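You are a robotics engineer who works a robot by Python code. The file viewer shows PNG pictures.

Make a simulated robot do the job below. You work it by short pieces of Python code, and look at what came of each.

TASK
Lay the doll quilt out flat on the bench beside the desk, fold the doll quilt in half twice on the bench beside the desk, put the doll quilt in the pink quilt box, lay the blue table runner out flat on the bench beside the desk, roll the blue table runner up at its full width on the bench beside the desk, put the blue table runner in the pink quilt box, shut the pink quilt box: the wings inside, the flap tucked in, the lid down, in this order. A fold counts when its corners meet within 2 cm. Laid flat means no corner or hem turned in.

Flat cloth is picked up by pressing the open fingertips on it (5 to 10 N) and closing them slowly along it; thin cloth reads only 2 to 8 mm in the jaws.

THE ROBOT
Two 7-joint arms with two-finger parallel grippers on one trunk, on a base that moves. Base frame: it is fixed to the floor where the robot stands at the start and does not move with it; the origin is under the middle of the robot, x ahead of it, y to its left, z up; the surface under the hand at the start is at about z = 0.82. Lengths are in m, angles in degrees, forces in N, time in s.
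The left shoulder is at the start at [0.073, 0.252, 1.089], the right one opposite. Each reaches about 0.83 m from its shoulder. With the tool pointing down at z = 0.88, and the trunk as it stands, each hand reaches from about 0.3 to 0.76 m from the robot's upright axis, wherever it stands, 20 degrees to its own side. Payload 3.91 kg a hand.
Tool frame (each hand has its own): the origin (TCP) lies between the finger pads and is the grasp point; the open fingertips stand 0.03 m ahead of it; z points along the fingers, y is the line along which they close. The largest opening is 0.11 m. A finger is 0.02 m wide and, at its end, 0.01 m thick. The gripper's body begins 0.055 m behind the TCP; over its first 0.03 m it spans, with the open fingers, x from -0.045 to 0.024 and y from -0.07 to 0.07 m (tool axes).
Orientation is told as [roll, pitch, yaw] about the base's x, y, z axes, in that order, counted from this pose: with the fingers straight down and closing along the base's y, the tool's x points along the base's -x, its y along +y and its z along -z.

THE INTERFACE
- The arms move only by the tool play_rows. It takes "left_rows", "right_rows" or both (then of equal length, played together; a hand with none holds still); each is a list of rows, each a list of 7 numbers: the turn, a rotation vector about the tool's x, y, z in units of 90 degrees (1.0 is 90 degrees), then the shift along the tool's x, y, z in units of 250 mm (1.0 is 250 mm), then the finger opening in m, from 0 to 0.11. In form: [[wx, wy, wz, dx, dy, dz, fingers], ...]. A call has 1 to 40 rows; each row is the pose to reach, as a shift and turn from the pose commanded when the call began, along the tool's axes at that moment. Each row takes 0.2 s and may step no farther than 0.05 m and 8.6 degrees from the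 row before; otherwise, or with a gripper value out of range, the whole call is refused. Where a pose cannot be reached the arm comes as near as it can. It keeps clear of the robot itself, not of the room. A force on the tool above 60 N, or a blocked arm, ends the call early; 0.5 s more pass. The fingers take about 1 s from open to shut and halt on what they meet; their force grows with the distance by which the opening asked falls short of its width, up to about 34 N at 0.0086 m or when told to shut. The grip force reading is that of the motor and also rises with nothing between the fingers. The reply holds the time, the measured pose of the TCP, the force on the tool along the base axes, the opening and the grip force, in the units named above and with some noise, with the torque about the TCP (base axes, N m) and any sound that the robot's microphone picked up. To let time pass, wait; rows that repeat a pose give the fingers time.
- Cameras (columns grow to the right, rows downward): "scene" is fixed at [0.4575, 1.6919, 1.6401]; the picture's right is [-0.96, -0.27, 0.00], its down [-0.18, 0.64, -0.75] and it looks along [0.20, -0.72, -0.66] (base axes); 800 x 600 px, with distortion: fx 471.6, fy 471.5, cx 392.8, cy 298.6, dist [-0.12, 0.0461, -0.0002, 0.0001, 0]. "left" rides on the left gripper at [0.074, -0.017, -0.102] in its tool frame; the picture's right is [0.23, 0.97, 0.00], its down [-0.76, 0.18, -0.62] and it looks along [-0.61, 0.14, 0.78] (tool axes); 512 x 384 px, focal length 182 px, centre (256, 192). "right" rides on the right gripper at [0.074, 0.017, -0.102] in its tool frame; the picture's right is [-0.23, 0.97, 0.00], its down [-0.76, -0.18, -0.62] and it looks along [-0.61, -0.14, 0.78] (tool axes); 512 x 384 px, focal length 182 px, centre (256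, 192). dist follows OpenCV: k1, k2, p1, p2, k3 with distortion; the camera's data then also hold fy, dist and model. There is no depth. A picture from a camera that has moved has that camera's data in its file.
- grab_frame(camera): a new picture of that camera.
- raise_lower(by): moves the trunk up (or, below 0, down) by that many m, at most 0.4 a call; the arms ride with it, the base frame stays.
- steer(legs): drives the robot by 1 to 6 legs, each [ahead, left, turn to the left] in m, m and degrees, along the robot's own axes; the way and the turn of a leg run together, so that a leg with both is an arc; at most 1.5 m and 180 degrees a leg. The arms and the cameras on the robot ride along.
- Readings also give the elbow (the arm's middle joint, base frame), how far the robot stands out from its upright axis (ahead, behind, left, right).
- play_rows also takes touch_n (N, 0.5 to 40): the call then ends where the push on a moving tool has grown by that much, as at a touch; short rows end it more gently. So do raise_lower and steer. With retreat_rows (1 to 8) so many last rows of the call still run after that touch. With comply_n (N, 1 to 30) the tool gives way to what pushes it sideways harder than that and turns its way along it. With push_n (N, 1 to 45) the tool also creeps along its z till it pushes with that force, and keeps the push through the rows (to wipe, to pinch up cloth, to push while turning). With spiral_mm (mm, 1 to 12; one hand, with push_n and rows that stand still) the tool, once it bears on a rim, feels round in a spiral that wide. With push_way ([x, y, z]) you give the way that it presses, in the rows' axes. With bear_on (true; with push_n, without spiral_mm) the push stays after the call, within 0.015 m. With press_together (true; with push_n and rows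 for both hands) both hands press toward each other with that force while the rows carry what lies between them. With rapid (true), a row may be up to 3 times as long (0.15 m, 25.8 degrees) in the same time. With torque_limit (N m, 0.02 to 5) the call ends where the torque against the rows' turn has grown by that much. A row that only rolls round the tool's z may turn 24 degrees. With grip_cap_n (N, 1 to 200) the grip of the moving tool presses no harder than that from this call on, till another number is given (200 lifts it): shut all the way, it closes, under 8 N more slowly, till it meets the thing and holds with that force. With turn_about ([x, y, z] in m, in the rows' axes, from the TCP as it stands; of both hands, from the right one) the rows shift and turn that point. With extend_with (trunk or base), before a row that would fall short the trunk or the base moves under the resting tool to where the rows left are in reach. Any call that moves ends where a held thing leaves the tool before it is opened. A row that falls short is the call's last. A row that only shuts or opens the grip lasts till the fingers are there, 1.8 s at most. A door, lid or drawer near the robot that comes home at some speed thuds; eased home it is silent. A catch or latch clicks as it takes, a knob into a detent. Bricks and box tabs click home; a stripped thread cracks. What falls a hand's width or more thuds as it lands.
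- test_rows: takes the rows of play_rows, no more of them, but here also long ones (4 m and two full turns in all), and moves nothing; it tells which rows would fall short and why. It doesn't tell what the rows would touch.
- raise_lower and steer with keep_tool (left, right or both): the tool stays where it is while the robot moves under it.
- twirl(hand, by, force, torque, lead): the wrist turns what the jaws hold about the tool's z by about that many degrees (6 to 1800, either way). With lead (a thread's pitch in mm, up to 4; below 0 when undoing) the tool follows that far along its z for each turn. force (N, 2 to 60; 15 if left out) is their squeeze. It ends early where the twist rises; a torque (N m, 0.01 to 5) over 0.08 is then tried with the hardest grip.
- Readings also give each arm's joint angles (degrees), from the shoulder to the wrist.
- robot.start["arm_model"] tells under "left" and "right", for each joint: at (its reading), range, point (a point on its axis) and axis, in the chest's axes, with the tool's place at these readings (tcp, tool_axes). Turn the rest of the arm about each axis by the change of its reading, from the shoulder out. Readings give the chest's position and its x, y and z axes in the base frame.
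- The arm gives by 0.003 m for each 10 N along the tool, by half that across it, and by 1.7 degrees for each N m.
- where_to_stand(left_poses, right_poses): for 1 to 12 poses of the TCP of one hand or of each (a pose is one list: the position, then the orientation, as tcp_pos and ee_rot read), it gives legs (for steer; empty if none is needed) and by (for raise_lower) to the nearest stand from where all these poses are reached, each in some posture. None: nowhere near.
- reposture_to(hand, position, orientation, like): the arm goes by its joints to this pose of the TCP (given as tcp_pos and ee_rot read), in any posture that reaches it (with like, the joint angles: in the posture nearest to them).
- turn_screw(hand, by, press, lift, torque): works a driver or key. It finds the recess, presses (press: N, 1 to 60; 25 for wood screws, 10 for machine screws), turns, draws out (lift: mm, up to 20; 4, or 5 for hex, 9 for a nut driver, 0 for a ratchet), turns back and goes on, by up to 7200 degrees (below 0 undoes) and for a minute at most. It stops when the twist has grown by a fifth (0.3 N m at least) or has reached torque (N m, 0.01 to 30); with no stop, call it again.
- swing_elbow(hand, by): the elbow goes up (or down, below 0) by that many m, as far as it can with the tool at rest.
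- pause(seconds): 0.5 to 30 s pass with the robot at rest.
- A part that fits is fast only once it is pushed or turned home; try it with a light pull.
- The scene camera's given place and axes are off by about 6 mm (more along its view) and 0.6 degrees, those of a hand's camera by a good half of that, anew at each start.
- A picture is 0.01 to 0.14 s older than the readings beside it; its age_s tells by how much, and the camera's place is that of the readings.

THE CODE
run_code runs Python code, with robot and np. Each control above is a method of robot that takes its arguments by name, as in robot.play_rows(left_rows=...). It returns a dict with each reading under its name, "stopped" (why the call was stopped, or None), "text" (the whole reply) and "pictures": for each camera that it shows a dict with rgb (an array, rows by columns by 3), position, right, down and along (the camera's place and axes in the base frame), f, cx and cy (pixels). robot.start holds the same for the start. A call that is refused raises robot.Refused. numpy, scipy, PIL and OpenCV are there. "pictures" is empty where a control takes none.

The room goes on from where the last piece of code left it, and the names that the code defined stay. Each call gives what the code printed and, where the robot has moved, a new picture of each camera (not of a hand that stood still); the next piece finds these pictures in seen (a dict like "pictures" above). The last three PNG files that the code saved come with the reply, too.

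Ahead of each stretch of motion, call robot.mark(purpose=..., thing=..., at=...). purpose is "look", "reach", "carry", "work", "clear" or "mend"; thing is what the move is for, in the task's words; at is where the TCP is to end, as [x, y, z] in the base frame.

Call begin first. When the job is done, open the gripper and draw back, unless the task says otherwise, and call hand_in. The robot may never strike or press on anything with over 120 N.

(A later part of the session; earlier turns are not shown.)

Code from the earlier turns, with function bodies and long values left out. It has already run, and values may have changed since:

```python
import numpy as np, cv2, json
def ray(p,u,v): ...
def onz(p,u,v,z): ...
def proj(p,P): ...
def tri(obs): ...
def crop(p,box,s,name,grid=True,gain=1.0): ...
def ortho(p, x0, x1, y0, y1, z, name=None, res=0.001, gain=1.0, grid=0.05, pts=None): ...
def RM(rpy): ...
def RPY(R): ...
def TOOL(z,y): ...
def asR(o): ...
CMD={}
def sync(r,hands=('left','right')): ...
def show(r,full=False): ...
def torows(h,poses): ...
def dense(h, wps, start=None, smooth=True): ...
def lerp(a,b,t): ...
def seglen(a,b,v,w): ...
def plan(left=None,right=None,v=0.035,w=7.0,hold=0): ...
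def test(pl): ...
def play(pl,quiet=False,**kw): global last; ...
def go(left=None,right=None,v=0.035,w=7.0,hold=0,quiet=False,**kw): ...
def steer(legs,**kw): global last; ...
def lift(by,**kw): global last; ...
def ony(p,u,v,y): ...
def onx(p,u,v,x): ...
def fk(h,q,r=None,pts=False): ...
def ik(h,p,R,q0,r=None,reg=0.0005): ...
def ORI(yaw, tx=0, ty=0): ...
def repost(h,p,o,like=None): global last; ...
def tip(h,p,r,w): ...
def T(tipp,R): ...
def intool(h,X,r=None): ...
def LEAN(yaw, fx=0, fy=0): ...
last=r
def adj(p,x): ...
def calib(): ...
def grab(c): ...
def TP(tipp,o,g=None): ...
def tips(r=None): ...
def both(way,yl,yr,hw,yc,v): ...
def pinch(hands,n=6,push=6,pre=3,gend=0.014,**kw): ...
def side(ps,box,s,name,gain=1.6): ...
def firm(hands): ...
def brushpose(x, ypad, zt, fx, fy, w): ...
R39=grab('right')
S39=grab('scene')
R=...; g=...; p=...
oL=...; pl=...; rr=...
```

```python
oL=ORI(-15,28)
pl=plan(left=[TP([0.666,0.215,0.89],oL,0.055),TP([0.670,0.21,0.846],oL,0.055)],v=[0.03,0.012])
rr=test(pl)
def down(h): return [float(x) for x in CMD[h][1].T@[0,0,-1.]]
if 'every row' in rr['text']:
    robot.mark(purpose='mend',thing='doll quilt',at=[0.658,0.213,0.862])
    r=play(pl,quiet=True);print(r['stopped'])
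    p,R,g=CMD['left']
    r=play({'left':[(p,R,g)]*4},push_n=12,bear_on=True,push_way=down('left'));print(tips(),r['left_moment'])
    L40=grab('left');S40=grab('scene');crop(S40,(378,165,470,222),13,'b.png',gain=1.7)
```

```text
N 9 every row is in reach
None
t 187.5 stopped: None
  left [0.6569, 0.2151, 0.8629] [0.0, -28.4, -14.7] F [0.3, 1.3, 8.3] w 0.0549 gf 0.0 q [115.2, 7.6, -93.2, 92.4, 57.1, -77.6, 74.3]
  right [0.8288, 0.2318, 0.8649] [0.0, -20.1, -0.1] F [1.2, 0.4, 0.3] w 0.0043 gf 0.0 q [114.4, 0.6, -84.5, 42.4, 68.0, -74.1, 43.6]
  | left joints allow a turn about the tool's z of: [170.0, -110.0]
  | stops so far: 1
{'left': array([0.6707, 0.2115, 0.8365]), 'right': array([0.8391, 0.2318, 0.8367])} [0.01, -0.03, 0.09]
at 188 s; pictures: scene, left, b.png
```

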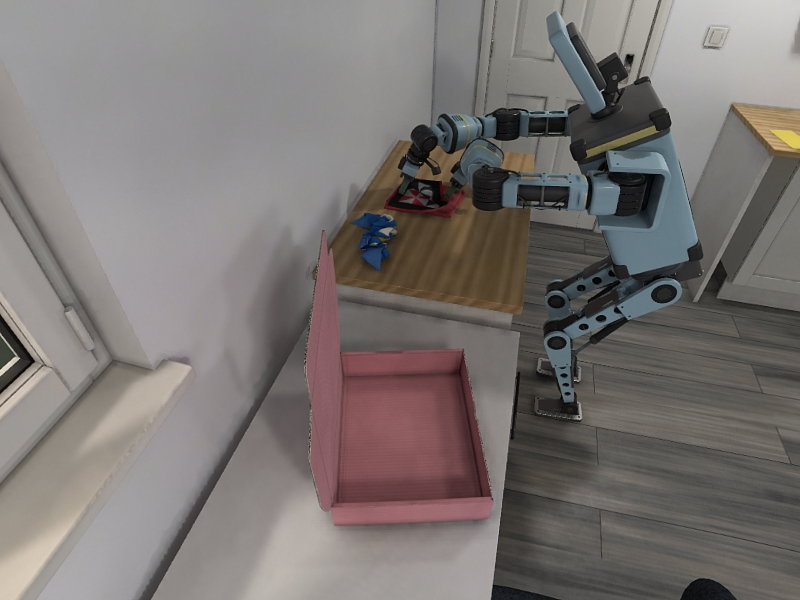

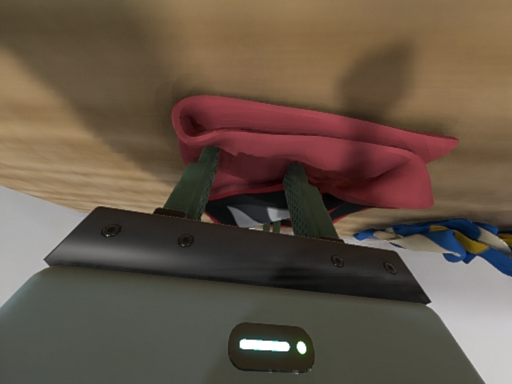

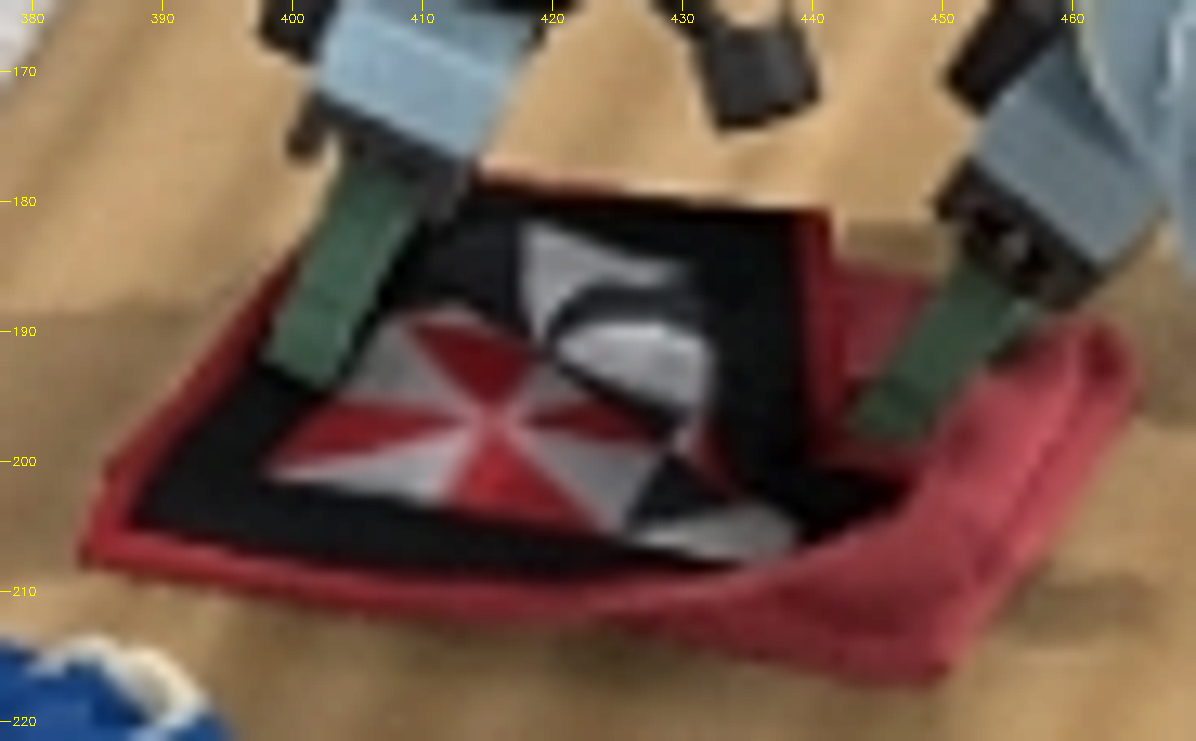

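```python
p,R,g=CMD['right']
r=go(right=[(p+[-0.002,-0.016,0.0],R,g)],v=0.004,hold=1);print(tips())
R41=grab('right');S41=grab('scene');crop(S41,(378,165,470,222),13,'b.png',gain=1.7)
ortho(R41,0.70,0.92,0.1,0.42,0.83,'a.png',res=0.0004,gain=1.6,grid=0.02);
```

```text
t 189.4 stopped: None
  left [0.657, 0.2144, 0.8629] [-0.1, -28.5, -14.7] F [0.9, 0.1, 10.6] w 0.0549 gf 0.3 q [115.1, 7.6, -93.2, 92.5, 56.8, -77.5, 74.4]
  right [0.826, 0.2151, 0.8637] [0.0, -20.1, -0.1] F [0.1, 0.6, 0.4] w 0.0043 gf 0.1 q [114.0, 4.0, -84.2, 46.7, 67.6, -74.6, 44.4]
  | right joints allow a turn about the tool's z of: [130.0, -210.0]
  | stops so far: 1
{'left': array([0.6708, 0.2107, 0.8365]), 'right': array([0.8363, 0.2151, 0.8355])}
at 189 s; pictures: scene, right, b.png, a.png
```

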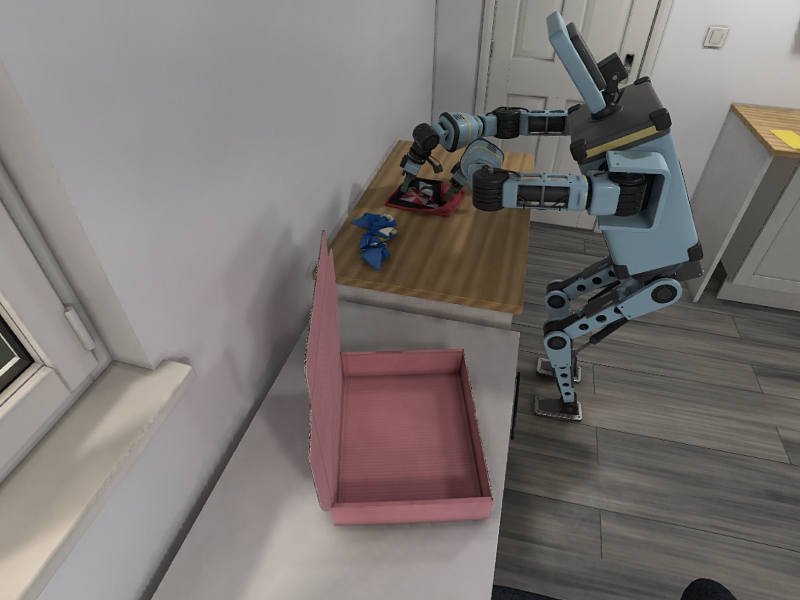

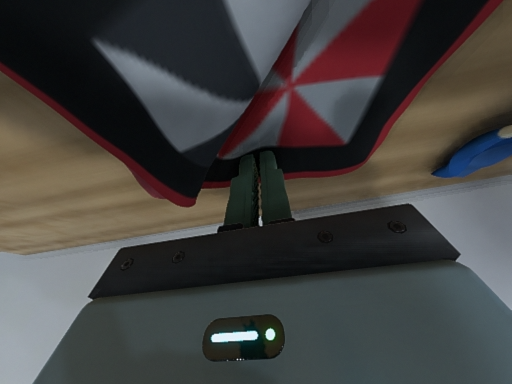

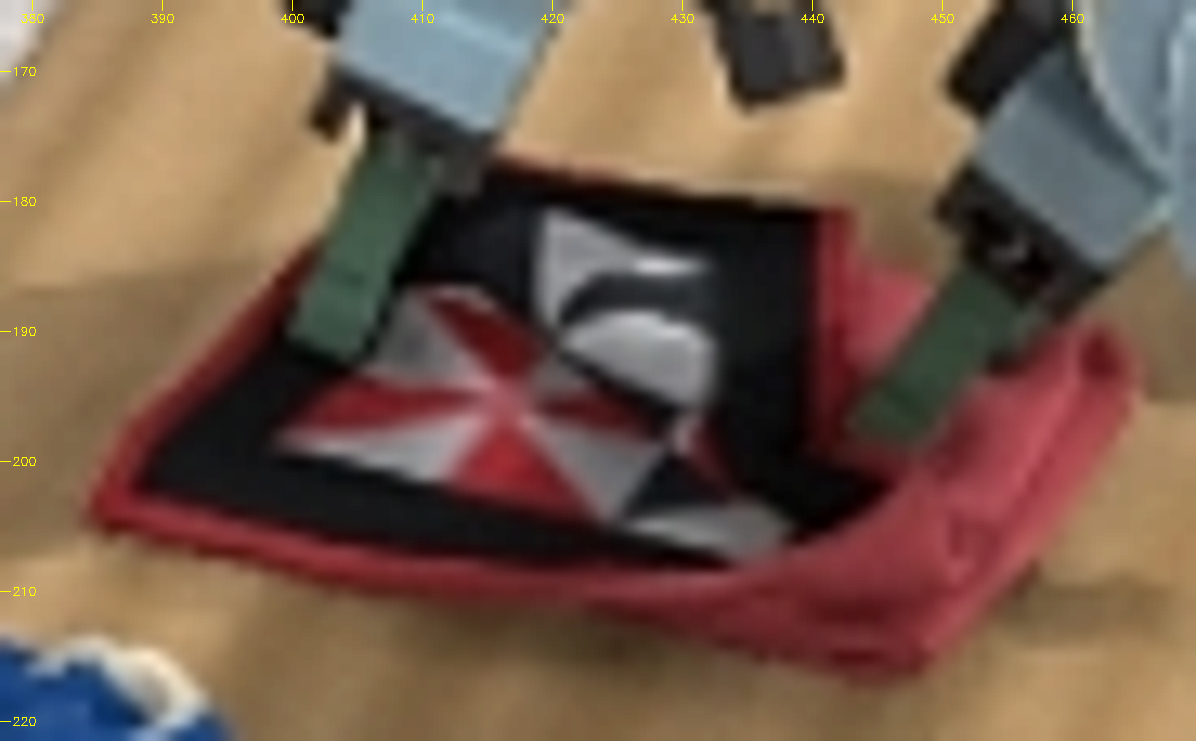

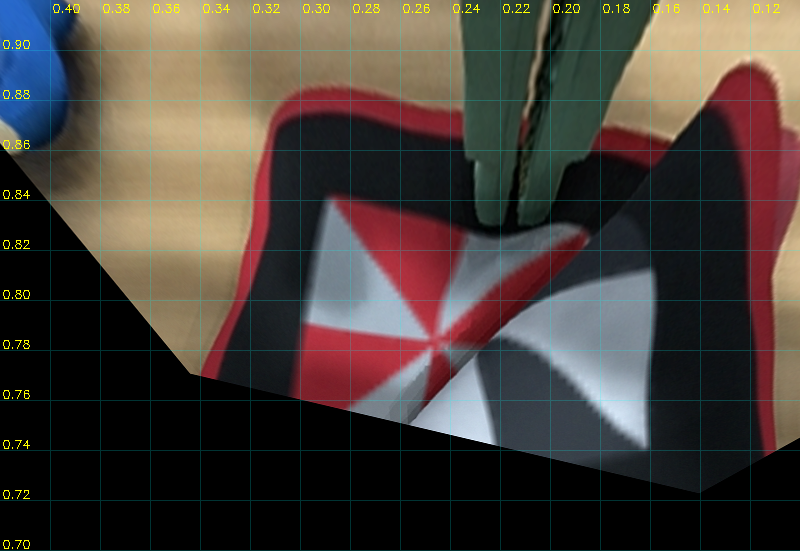

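```python
pL,RL,gL=CMD['left'];pR,RR,gR=CMD['right']
robot.mark(purpose='mend',thing='doll quilt',at=[0.80,0.27,0.97])
pl=plan(left=[(np.array(last['left_tcp_pos'])+[0,0,0.04],None,0.055),TP([0.63,0.34,0.95],LEAN(-15,12,-5),0.05)],right=[(pR+[0,0,0.04],None,0.02),TP([0.80,0.25,0.94],ORI(0,14),0.05)],v=[0.015,0.03])
rr=test(pl)
if 'every row' in rr['text']:
    r=play(pl);print(tips())
    L42=grab('left');R42=grab('right');S42=grab('scene');crop(S42,(378,165,470,222),13,'a.png',gain=1.7)
    crop(L42,(40,50,300,230),5,'b.png',gain=1.5)
    crop(R42,(80,0,380,220),4,'c.png',gain=1.7)
```

```text
N 9 every row is in reach
t 192.1 stopped: None
  left [0.6261, 0.3406, 0.9744] [-1.6, -12.5, -14.8] F [-1.1, 0.7, -0.1] w 0.0501 gf 0.0 q [123.5, 26.3, -81.4, 103.4, 84.6, -91.8, 61.6]
  right [0.7923, 0.2502, 0.9683] [0.0, -14.0, 0.0] F [0.5, 0.2, -0.2] w 0.0499 gf 0.0 q [122.4, 0.0, -78.2, 46.4, 73.1, -90.0, 45.3]
  | left joints allow a turn about the tool's z of: [230.0, -110.0]
  | right joints allow a turn about the tool's z of: [130.0, -210.0]
  | stops so far: 1
{'left': array([0.6322, 0.3381, 0.9451]), 'right': array([0.7996, 0.2502, 0.9392])}
at 192 s; pictures: scene, right, left, a.png, b.png, c.png
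```

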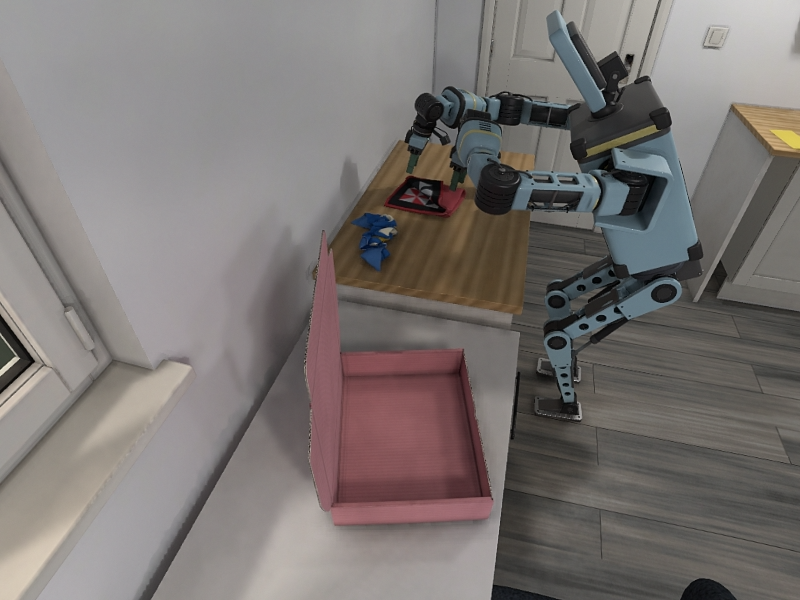

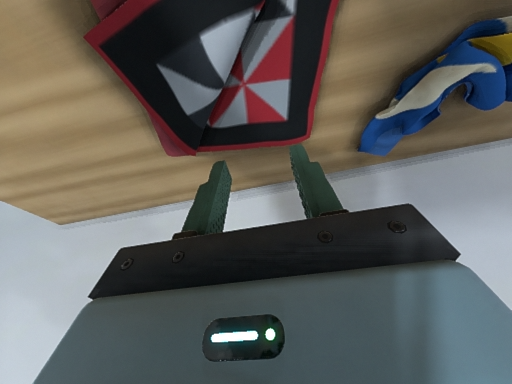

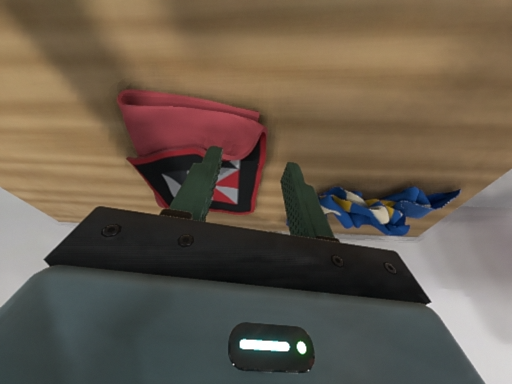

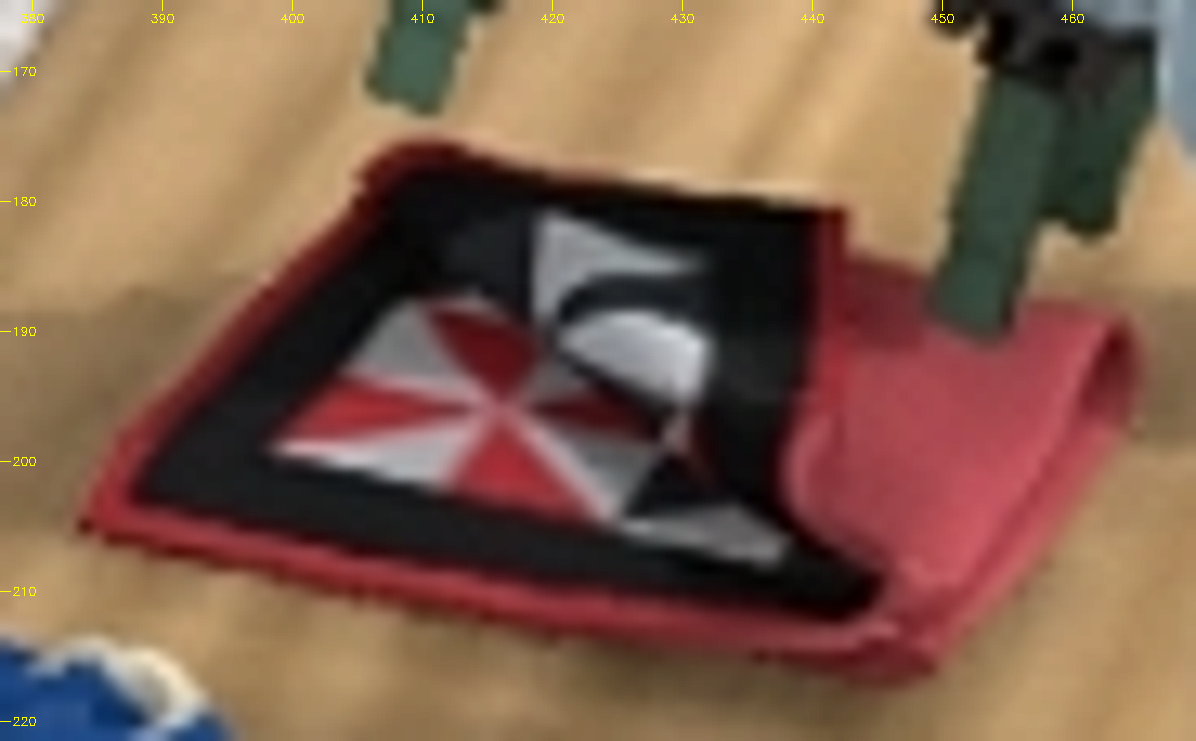

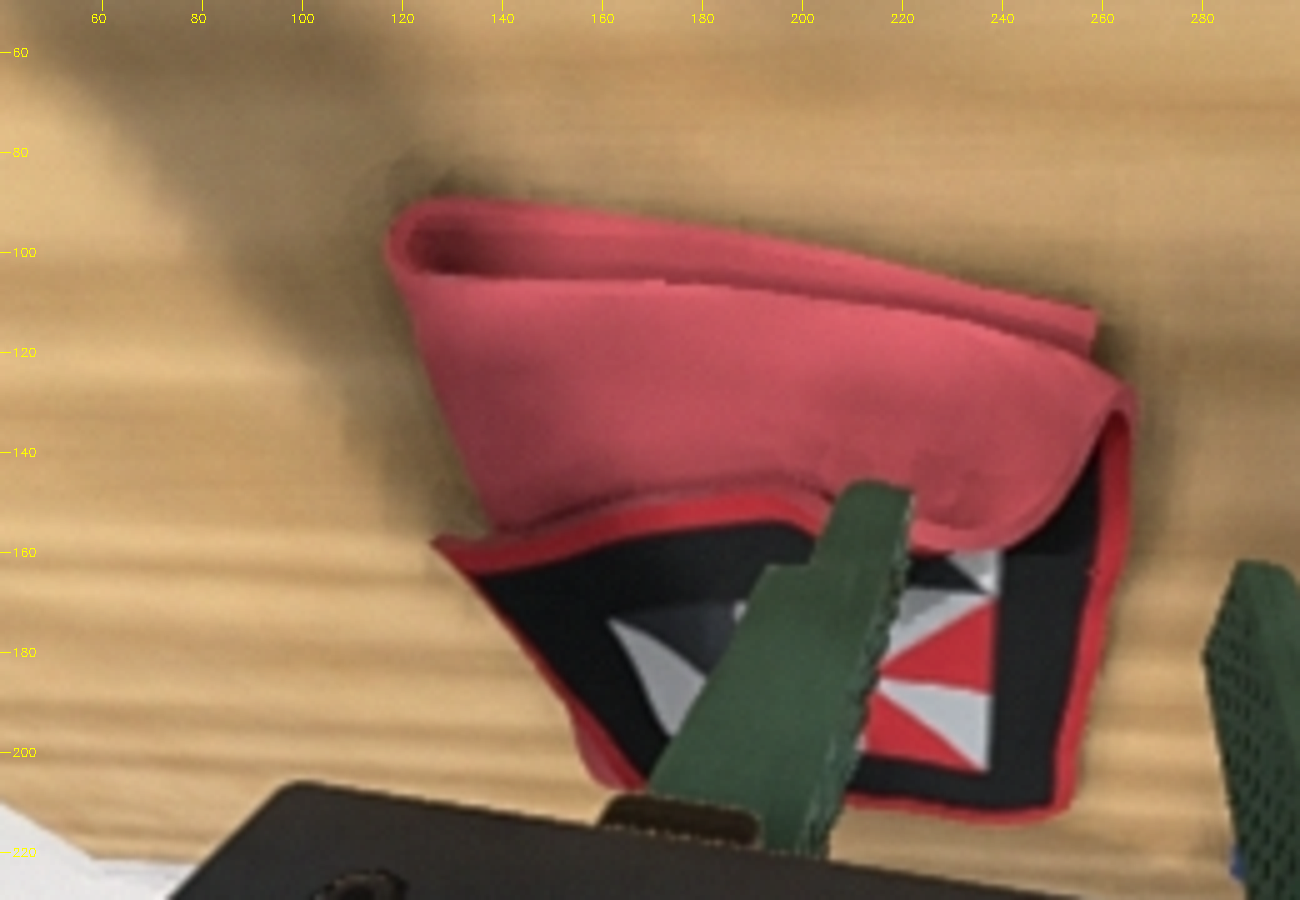

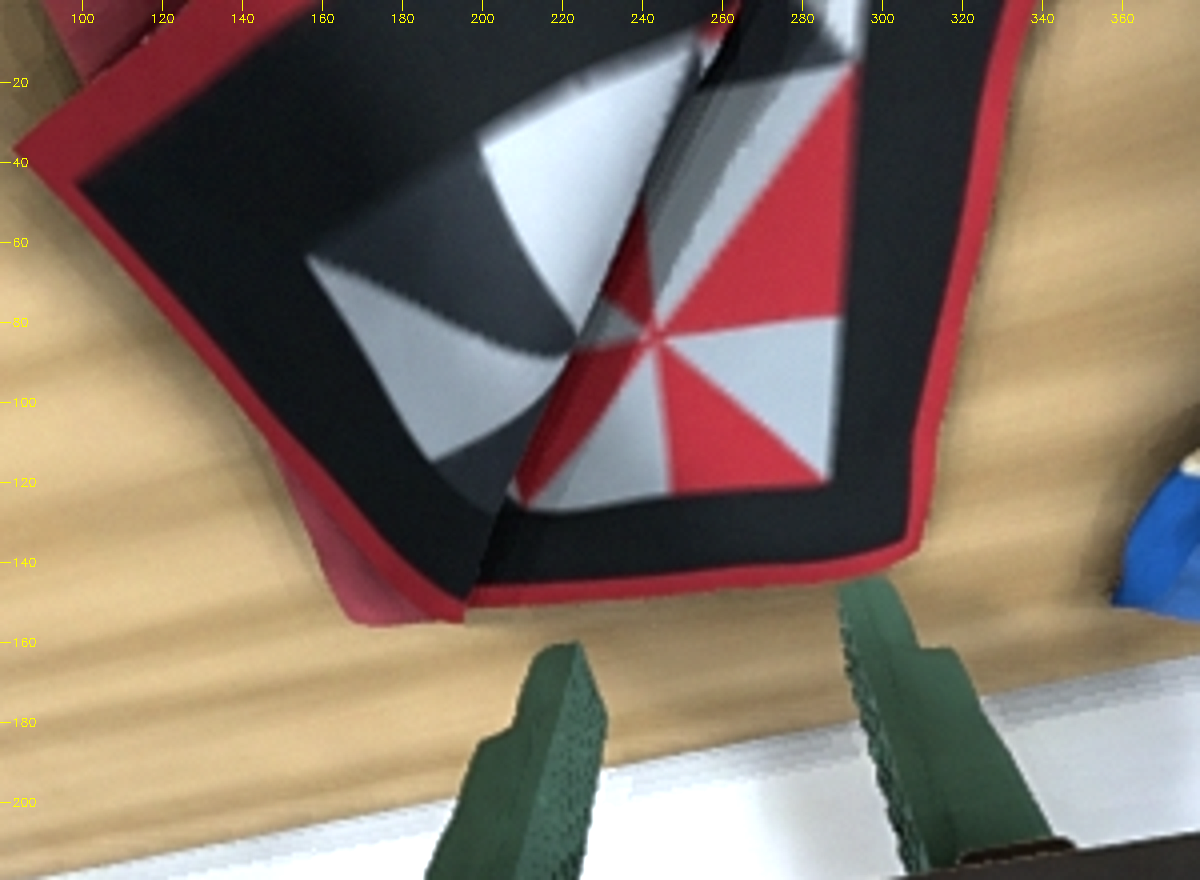

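```python
print('inner',tri([(R42,309,137),(L42,253,212),(S42,383.8,205)]))
print('K',tri([(R42,83,37),(L42,126,158),(S42,442.5,181)]))
print('P',tri([(L42,265.5,128),(S42,446,212)]))
print('lower near',tri([(L42,259,112),(S42,449.5,215)]))
print('near crease',tri([(L42,117,99),(S42,465,191)]))
print('far crease',tri([(R42,167,155),(L42,160,207)]))
print('pin',tri([(R42,243.5,84),(L42,215,186),(S42,416,195.5)]),tri([(R42,286.5,119.5),(L42,237,203.5),(S42,398.5,199)]),tri([(R42,293.5,15),(L42,239,168),(S42,425,204.5)]))
a=ortho(R42,0.68,0.92,0.06,0.40,0.833,'b.png',res=0.0004,gain=1.6,grid=0.02)
a=ortho(L42,0.60,0.92,0.06,0.40,0.833,'c.png',res=0.0004,gain=1.4,grid=0.02)
```

```text
inner (array([0.8753, 0.3172, 0.8282]), [0.0025, 0.0034, 0.0014])
K (array([0.708 , 0.1256, 0.8469]), [0.0015, 0.0024, 0.0013])
P (array([0.6558, 0.3433, 0.8477]), [0.0002, 0.0002])
lower near (array([0.6439, 0.3343, 0.8324]), [0.0012, 0.0012])
near crease (array([0.6217, 0.1588, 0.836 ]), [0.0018, 0.0018])
far crease (array([0.832 , 0.1246, 0.8551]), [0.0, 0.0])
pin (array([0.7785, 0.2483, 0.84  ]), [0.0013, 0.0013, 0.0009]) (array([0.831 , 0.2866, 0.8399]), [0.002, 0.0022, 0.0009]) (array([0.7348, 0.3011, 0.8398]), [0.0022, 0.0026, 0.0009])
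at 192 s; pictures: b.png, c.png
```

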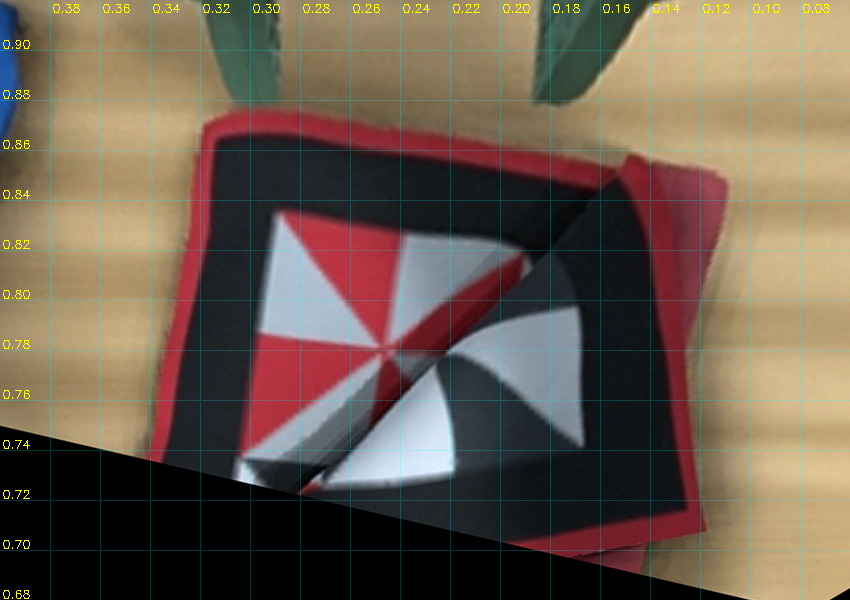

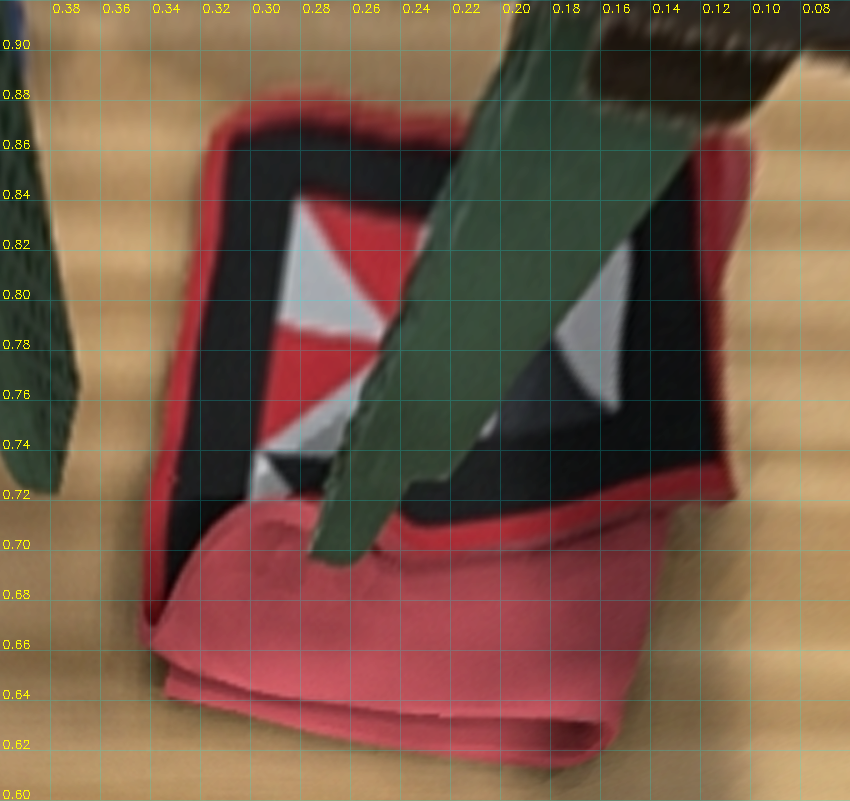

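```python
oR=ORI(-10,20);dv=oR[:,1].copy()
c0=np.array([0.847,0.229,0.0])
robot.mark(purpose='mend',thing='doll quilt',at=[0.835,0.217,0.862])
r=go(right=[TP(c0+[0,0,0.86],oR,0.04),TP(c0+[0,0,0.838],oR,0.04)],v=[0.025,0.008],quiet=True);print(tips())
p,R,g=CMD['right']
seq=[(p,R,g)]*3+[(p-dv*(g-w)/2,R,w) for w in(0.035,0.030,0.025,0.020,0.020)]
r=play({'right':seq},push_n=5,push_way=down('right'));print(tips())
R43=grab('right');S43=grab('scene');crop(S43,(378,165,470,222),13,'b.png',gain=1.7)
ortho(R43,0.70,0.92,0.1,0.42,0.83,'a.png',res=0.0004,gain=1.6,grid=0.02);
```

```text
{'left': array([0.6322, 0.338 , 0.9452]), 'right': array([0.8465, 0.2284, 0.8387])}
t 196.5 stopped: None
  left [0.6258, 0.3408, 0.9745] [-1.6, -12.6, -14.8] F [0.0, 0.6, 0.8] w 0.0501 gf 0.0 q [123.6, 26.3, -81.4, 103.4, 84.6, -91.8, 61.7]
  right [0.8341, 0.2203, 0.8617] [0.5, -20.3, -10.0] F [0.0, 2.0, 4.7] w 0.0195 gf 0.9 q [114.2, -1.6, -84.9, 37.4, 66.6, -74.7, 51.0]
  | right joints allow a turn about the tool's z of: [120.0, -220.0]
  | stops so far: 1
{'left': array([0.6319, 0.3383, 0.9452]), 'right': array([0.8444, 0.2188, 0.8336])}
at 197 s; pictures: scene, right, b.png, a.png
```

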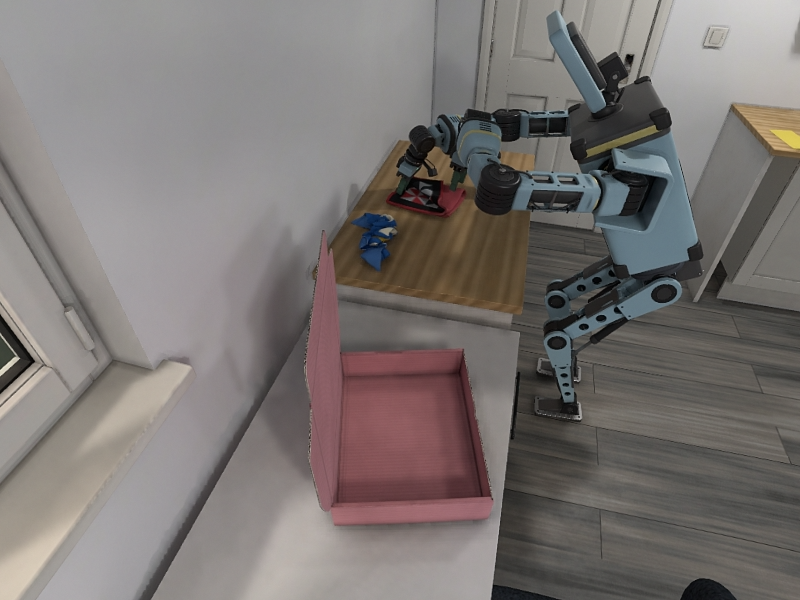

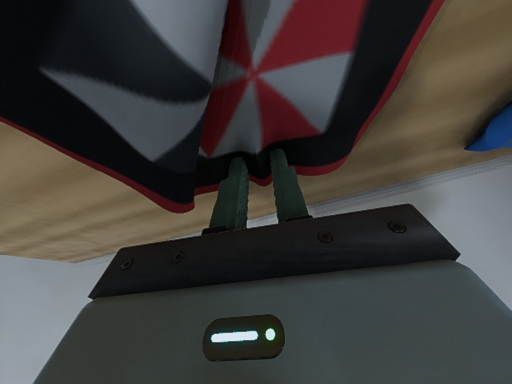

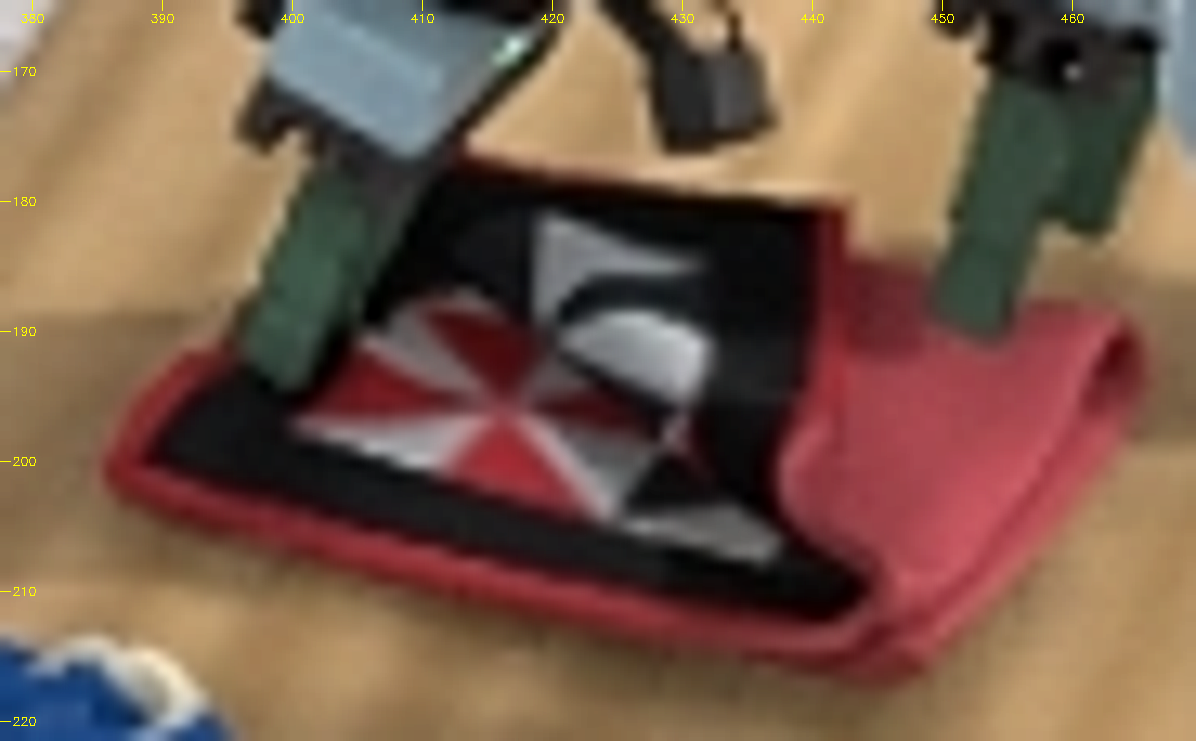

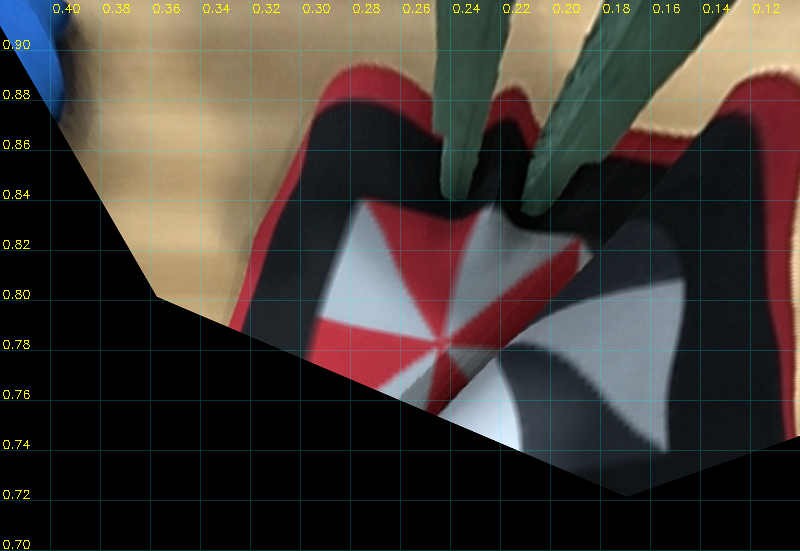

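```python
import inspect
print(CMD)
S=grab('scene');L=grab('left');R=grab('right')
from PIL import Image
Image.fromarray(S['rgb']).save('s.png');Image.fromarray(L['rgb']).resize((1024,768)).save('l.png');Image.fromarray(R['rgb']).resize((1024,768)).save('r.png')
```

```text
{'left': (array([0.6238, 0.3426, 0.9792]), array([[-0.9425,  0.262 ,  0.2076],
       [ 0.249 ,  0.9646, -0.0865],
       [-0.223 , -0.0298, -0.9744]]), 0.05), 'right': (array([0.8341, 0.2203, 0.8617]), array([[-0.9236,  0.1707,  0.3432],
       [ 0.1629,  0.9853, -0.0516],
       [-0.3469,  0.0082, -0.9379]]), 0.02)}
at 197 s; pictures: s.png, l.png, r.png
```

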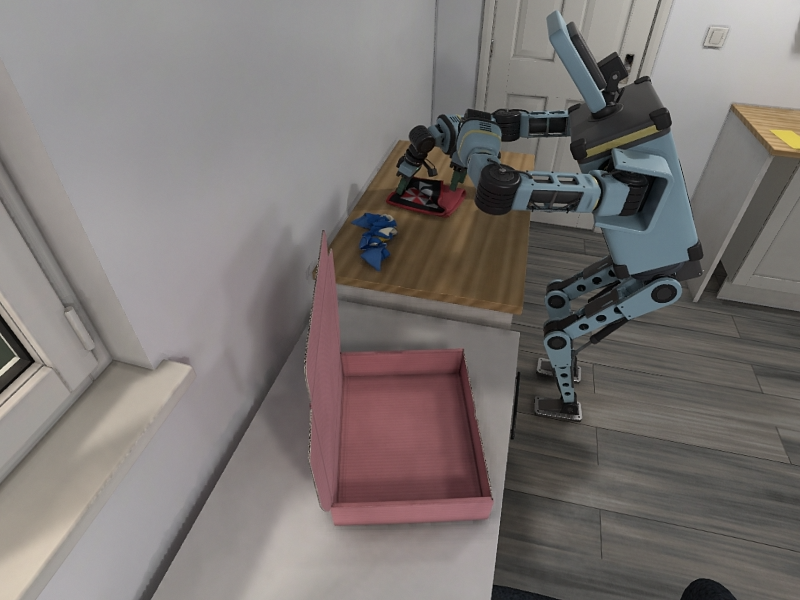

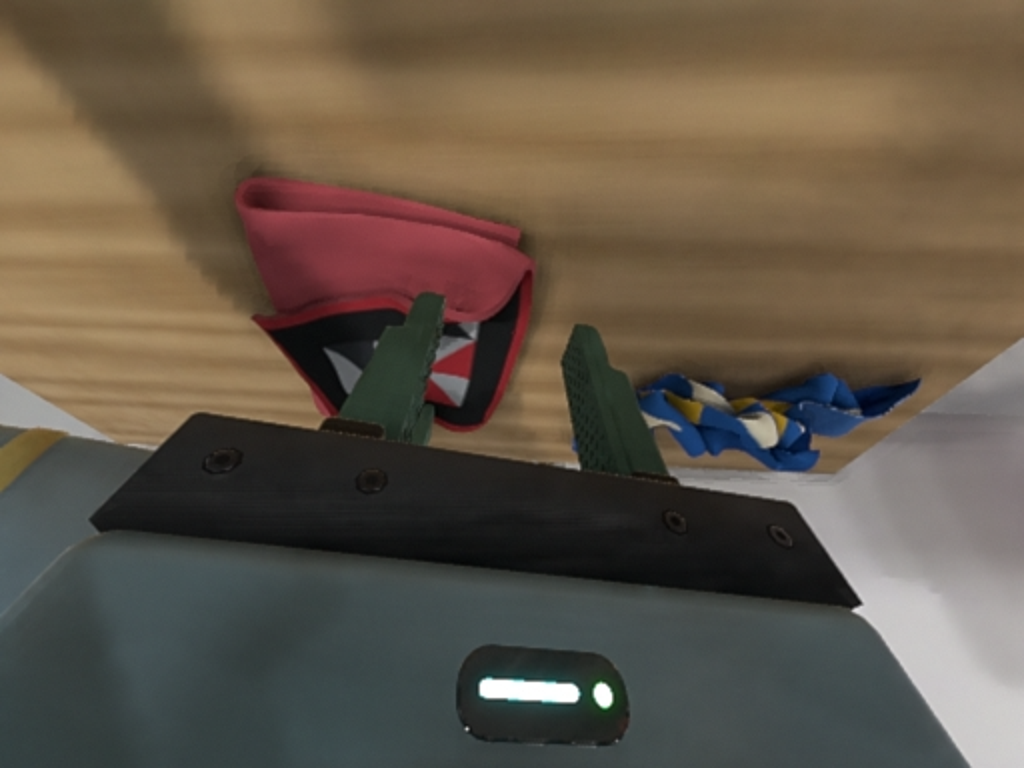

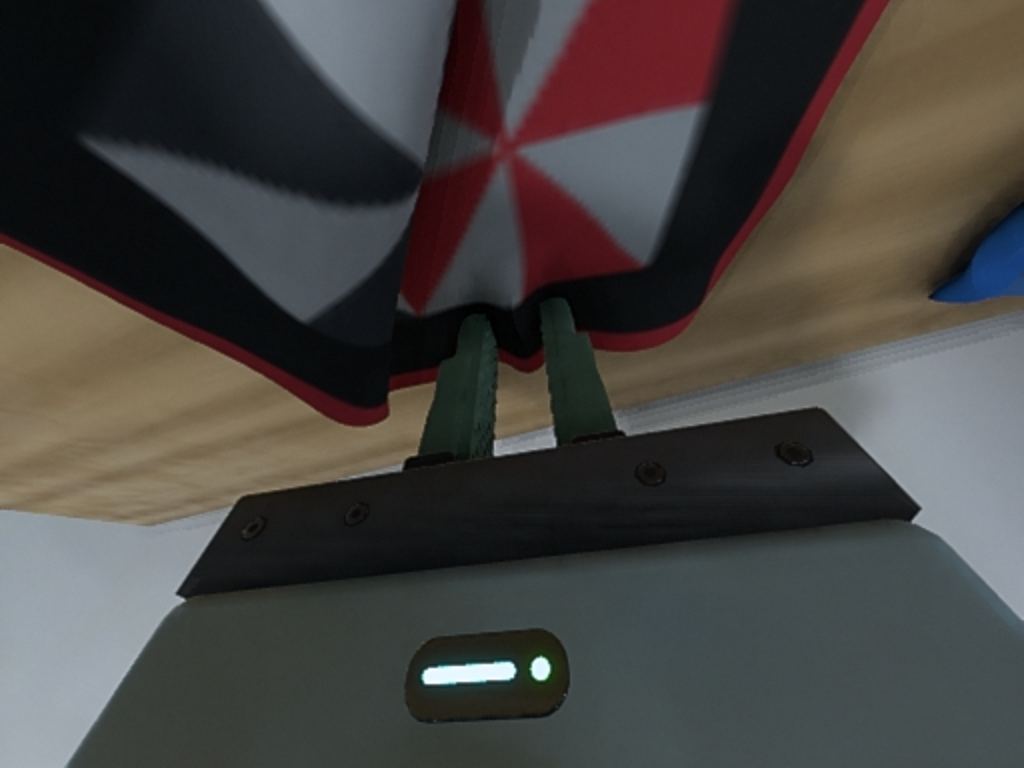

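```python
crop(S,(380,165,480,225),10,'s.png',gain=1.6)
crop(L,(100,70,300,230),6,'l.png',gain=1.4)
ortho(R,0.70,0.95,0.05,0.40,0.833,'r.png',res=0.0004,gain=1.6)
print(tips())
```

```text
{'left': array([0.6319, 0.3383, 0.9452]), 'right': array([0.8444, 0.2188, 0.8336])}
at 197 s; pictures: s.png, l.png, r.png
```

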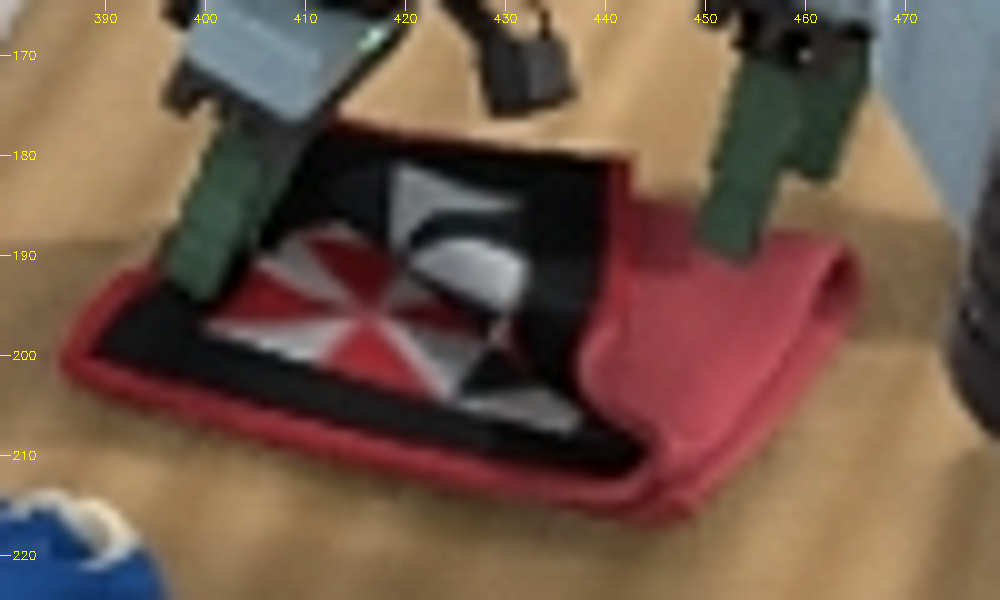

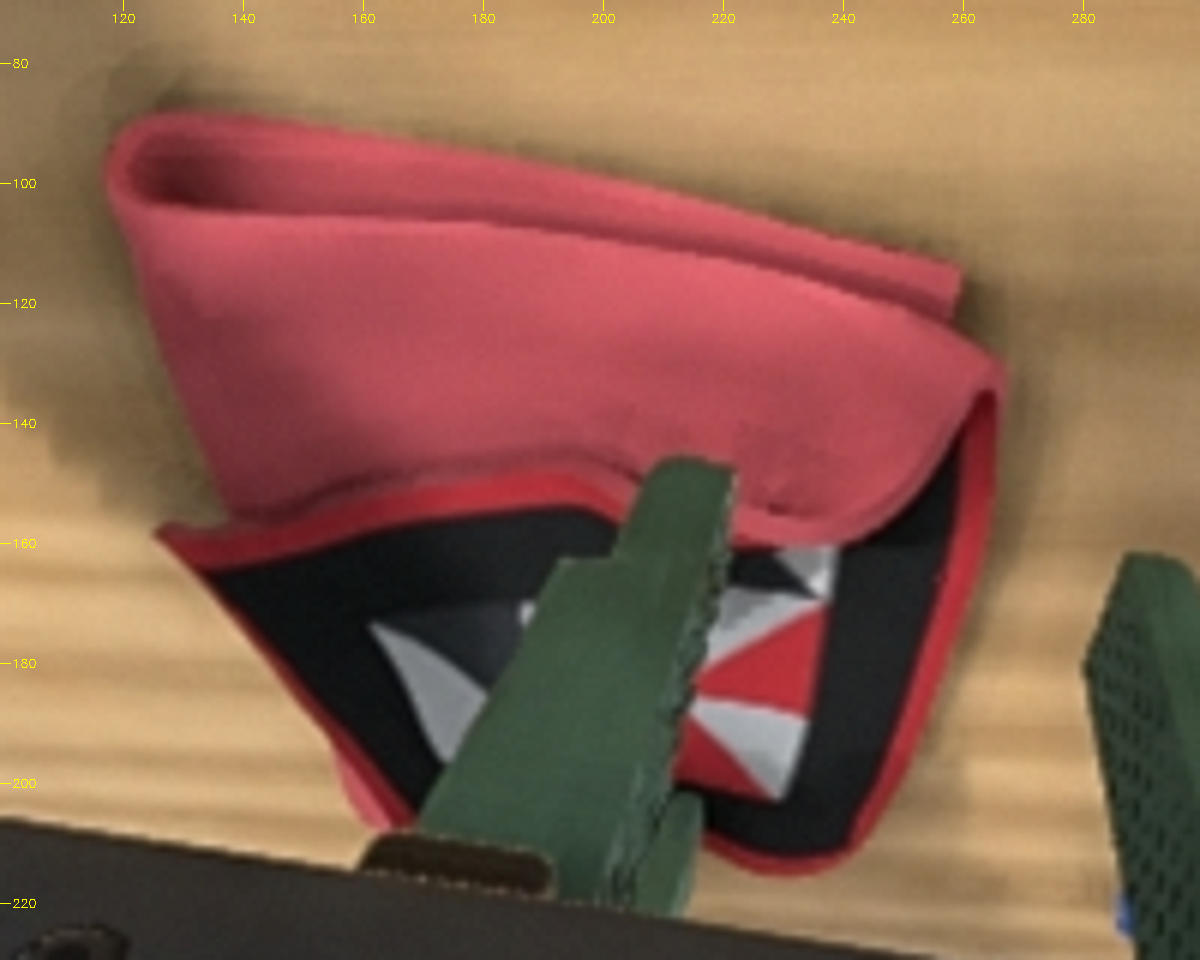

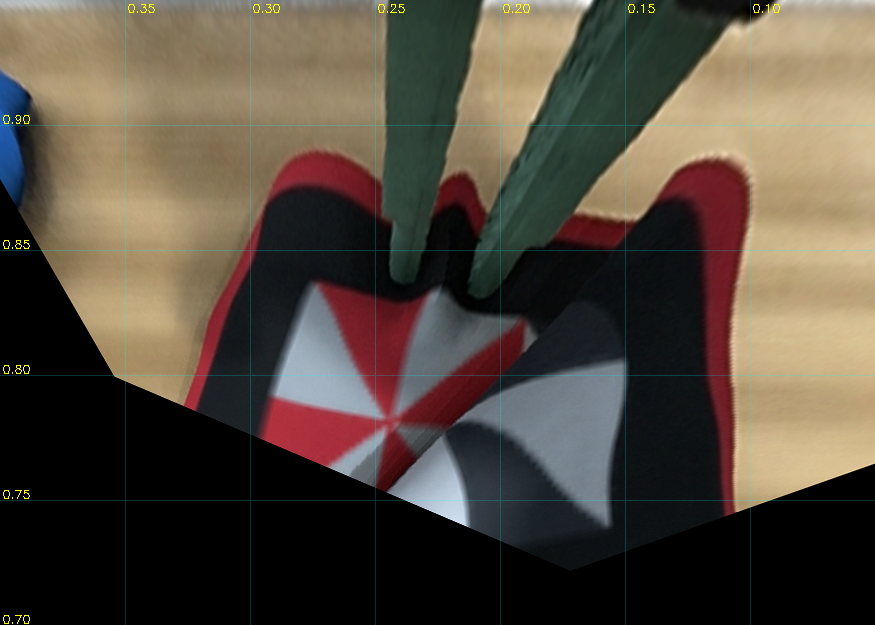

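```python
p,Rr,g=CMD['right'];dv=Rr[:,1].copy();dv[2]=0
print(last['right_force'],last['right_tcp_pos'],p,g)
robot.mark(purpose='mend',thing='doll quilt',at=[float(x) for x in p-dv*0.005])
gs=[0.0165,0.013,0.0095]
pl={'right':[(p-dv*(g-x)/2,Rr,x) for x in gs]+[(p-dv*(g-gs[-1])/2,Rr,gs[-1])]}
r=play(pl,push_n=5,push_way=down('right'))
S=grab('scene');L=grab('left');R=grab('right')
crop(S,(380,165,480,225),10,'s.png',gain=1.6)
crop(L,(100,70,300,230),6,'l.png',gain=1.4)
crop(R,(150,20,450,260),4,'r.png',gain=1.6)
print(tips())
```

```text
[0.0, 2.0, 4.7] [0.8341, 0.2203, 0.8617] [0.8341 0.2203 0.8617] 0.02
t 197.8 stopped: stopped in row 4 (right hand): the held thing left the tool; the commanded pose is now the measured one
  left [0.6259, 0.3405, 0.9744] [-1.6, -12.6, -14.8] F [0.8, -0.1, -0.3] w 0.0501 gf 0.0 q [123.6, 26.3, -81.4, 103.4, 84.6, -91.8, 61.7]
  right [0.8341, 0.218, 0.8619] [0.0, -20.1, -9.8] F [-0.9, 0.0, 3.2] w 0.0093 gf 0.4 q [114.3, -0.9, -84.8, 38.5, 66.4, -75.3, 51.1]
  | right joints allow a turn about the tool's z of: [120.0, -220.0]
  | stops so far: 1
  | stopped in row 4 (right hand): the held thing left the tool; the commanded pose is now the measured one
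{'left': array([0.632 , 0.338 , 0.9451]), 'right': array([0.8443, 0.2162, 0.8337])}
at 198 s; pictures: scene, right, s.png, l.png, r.png
```

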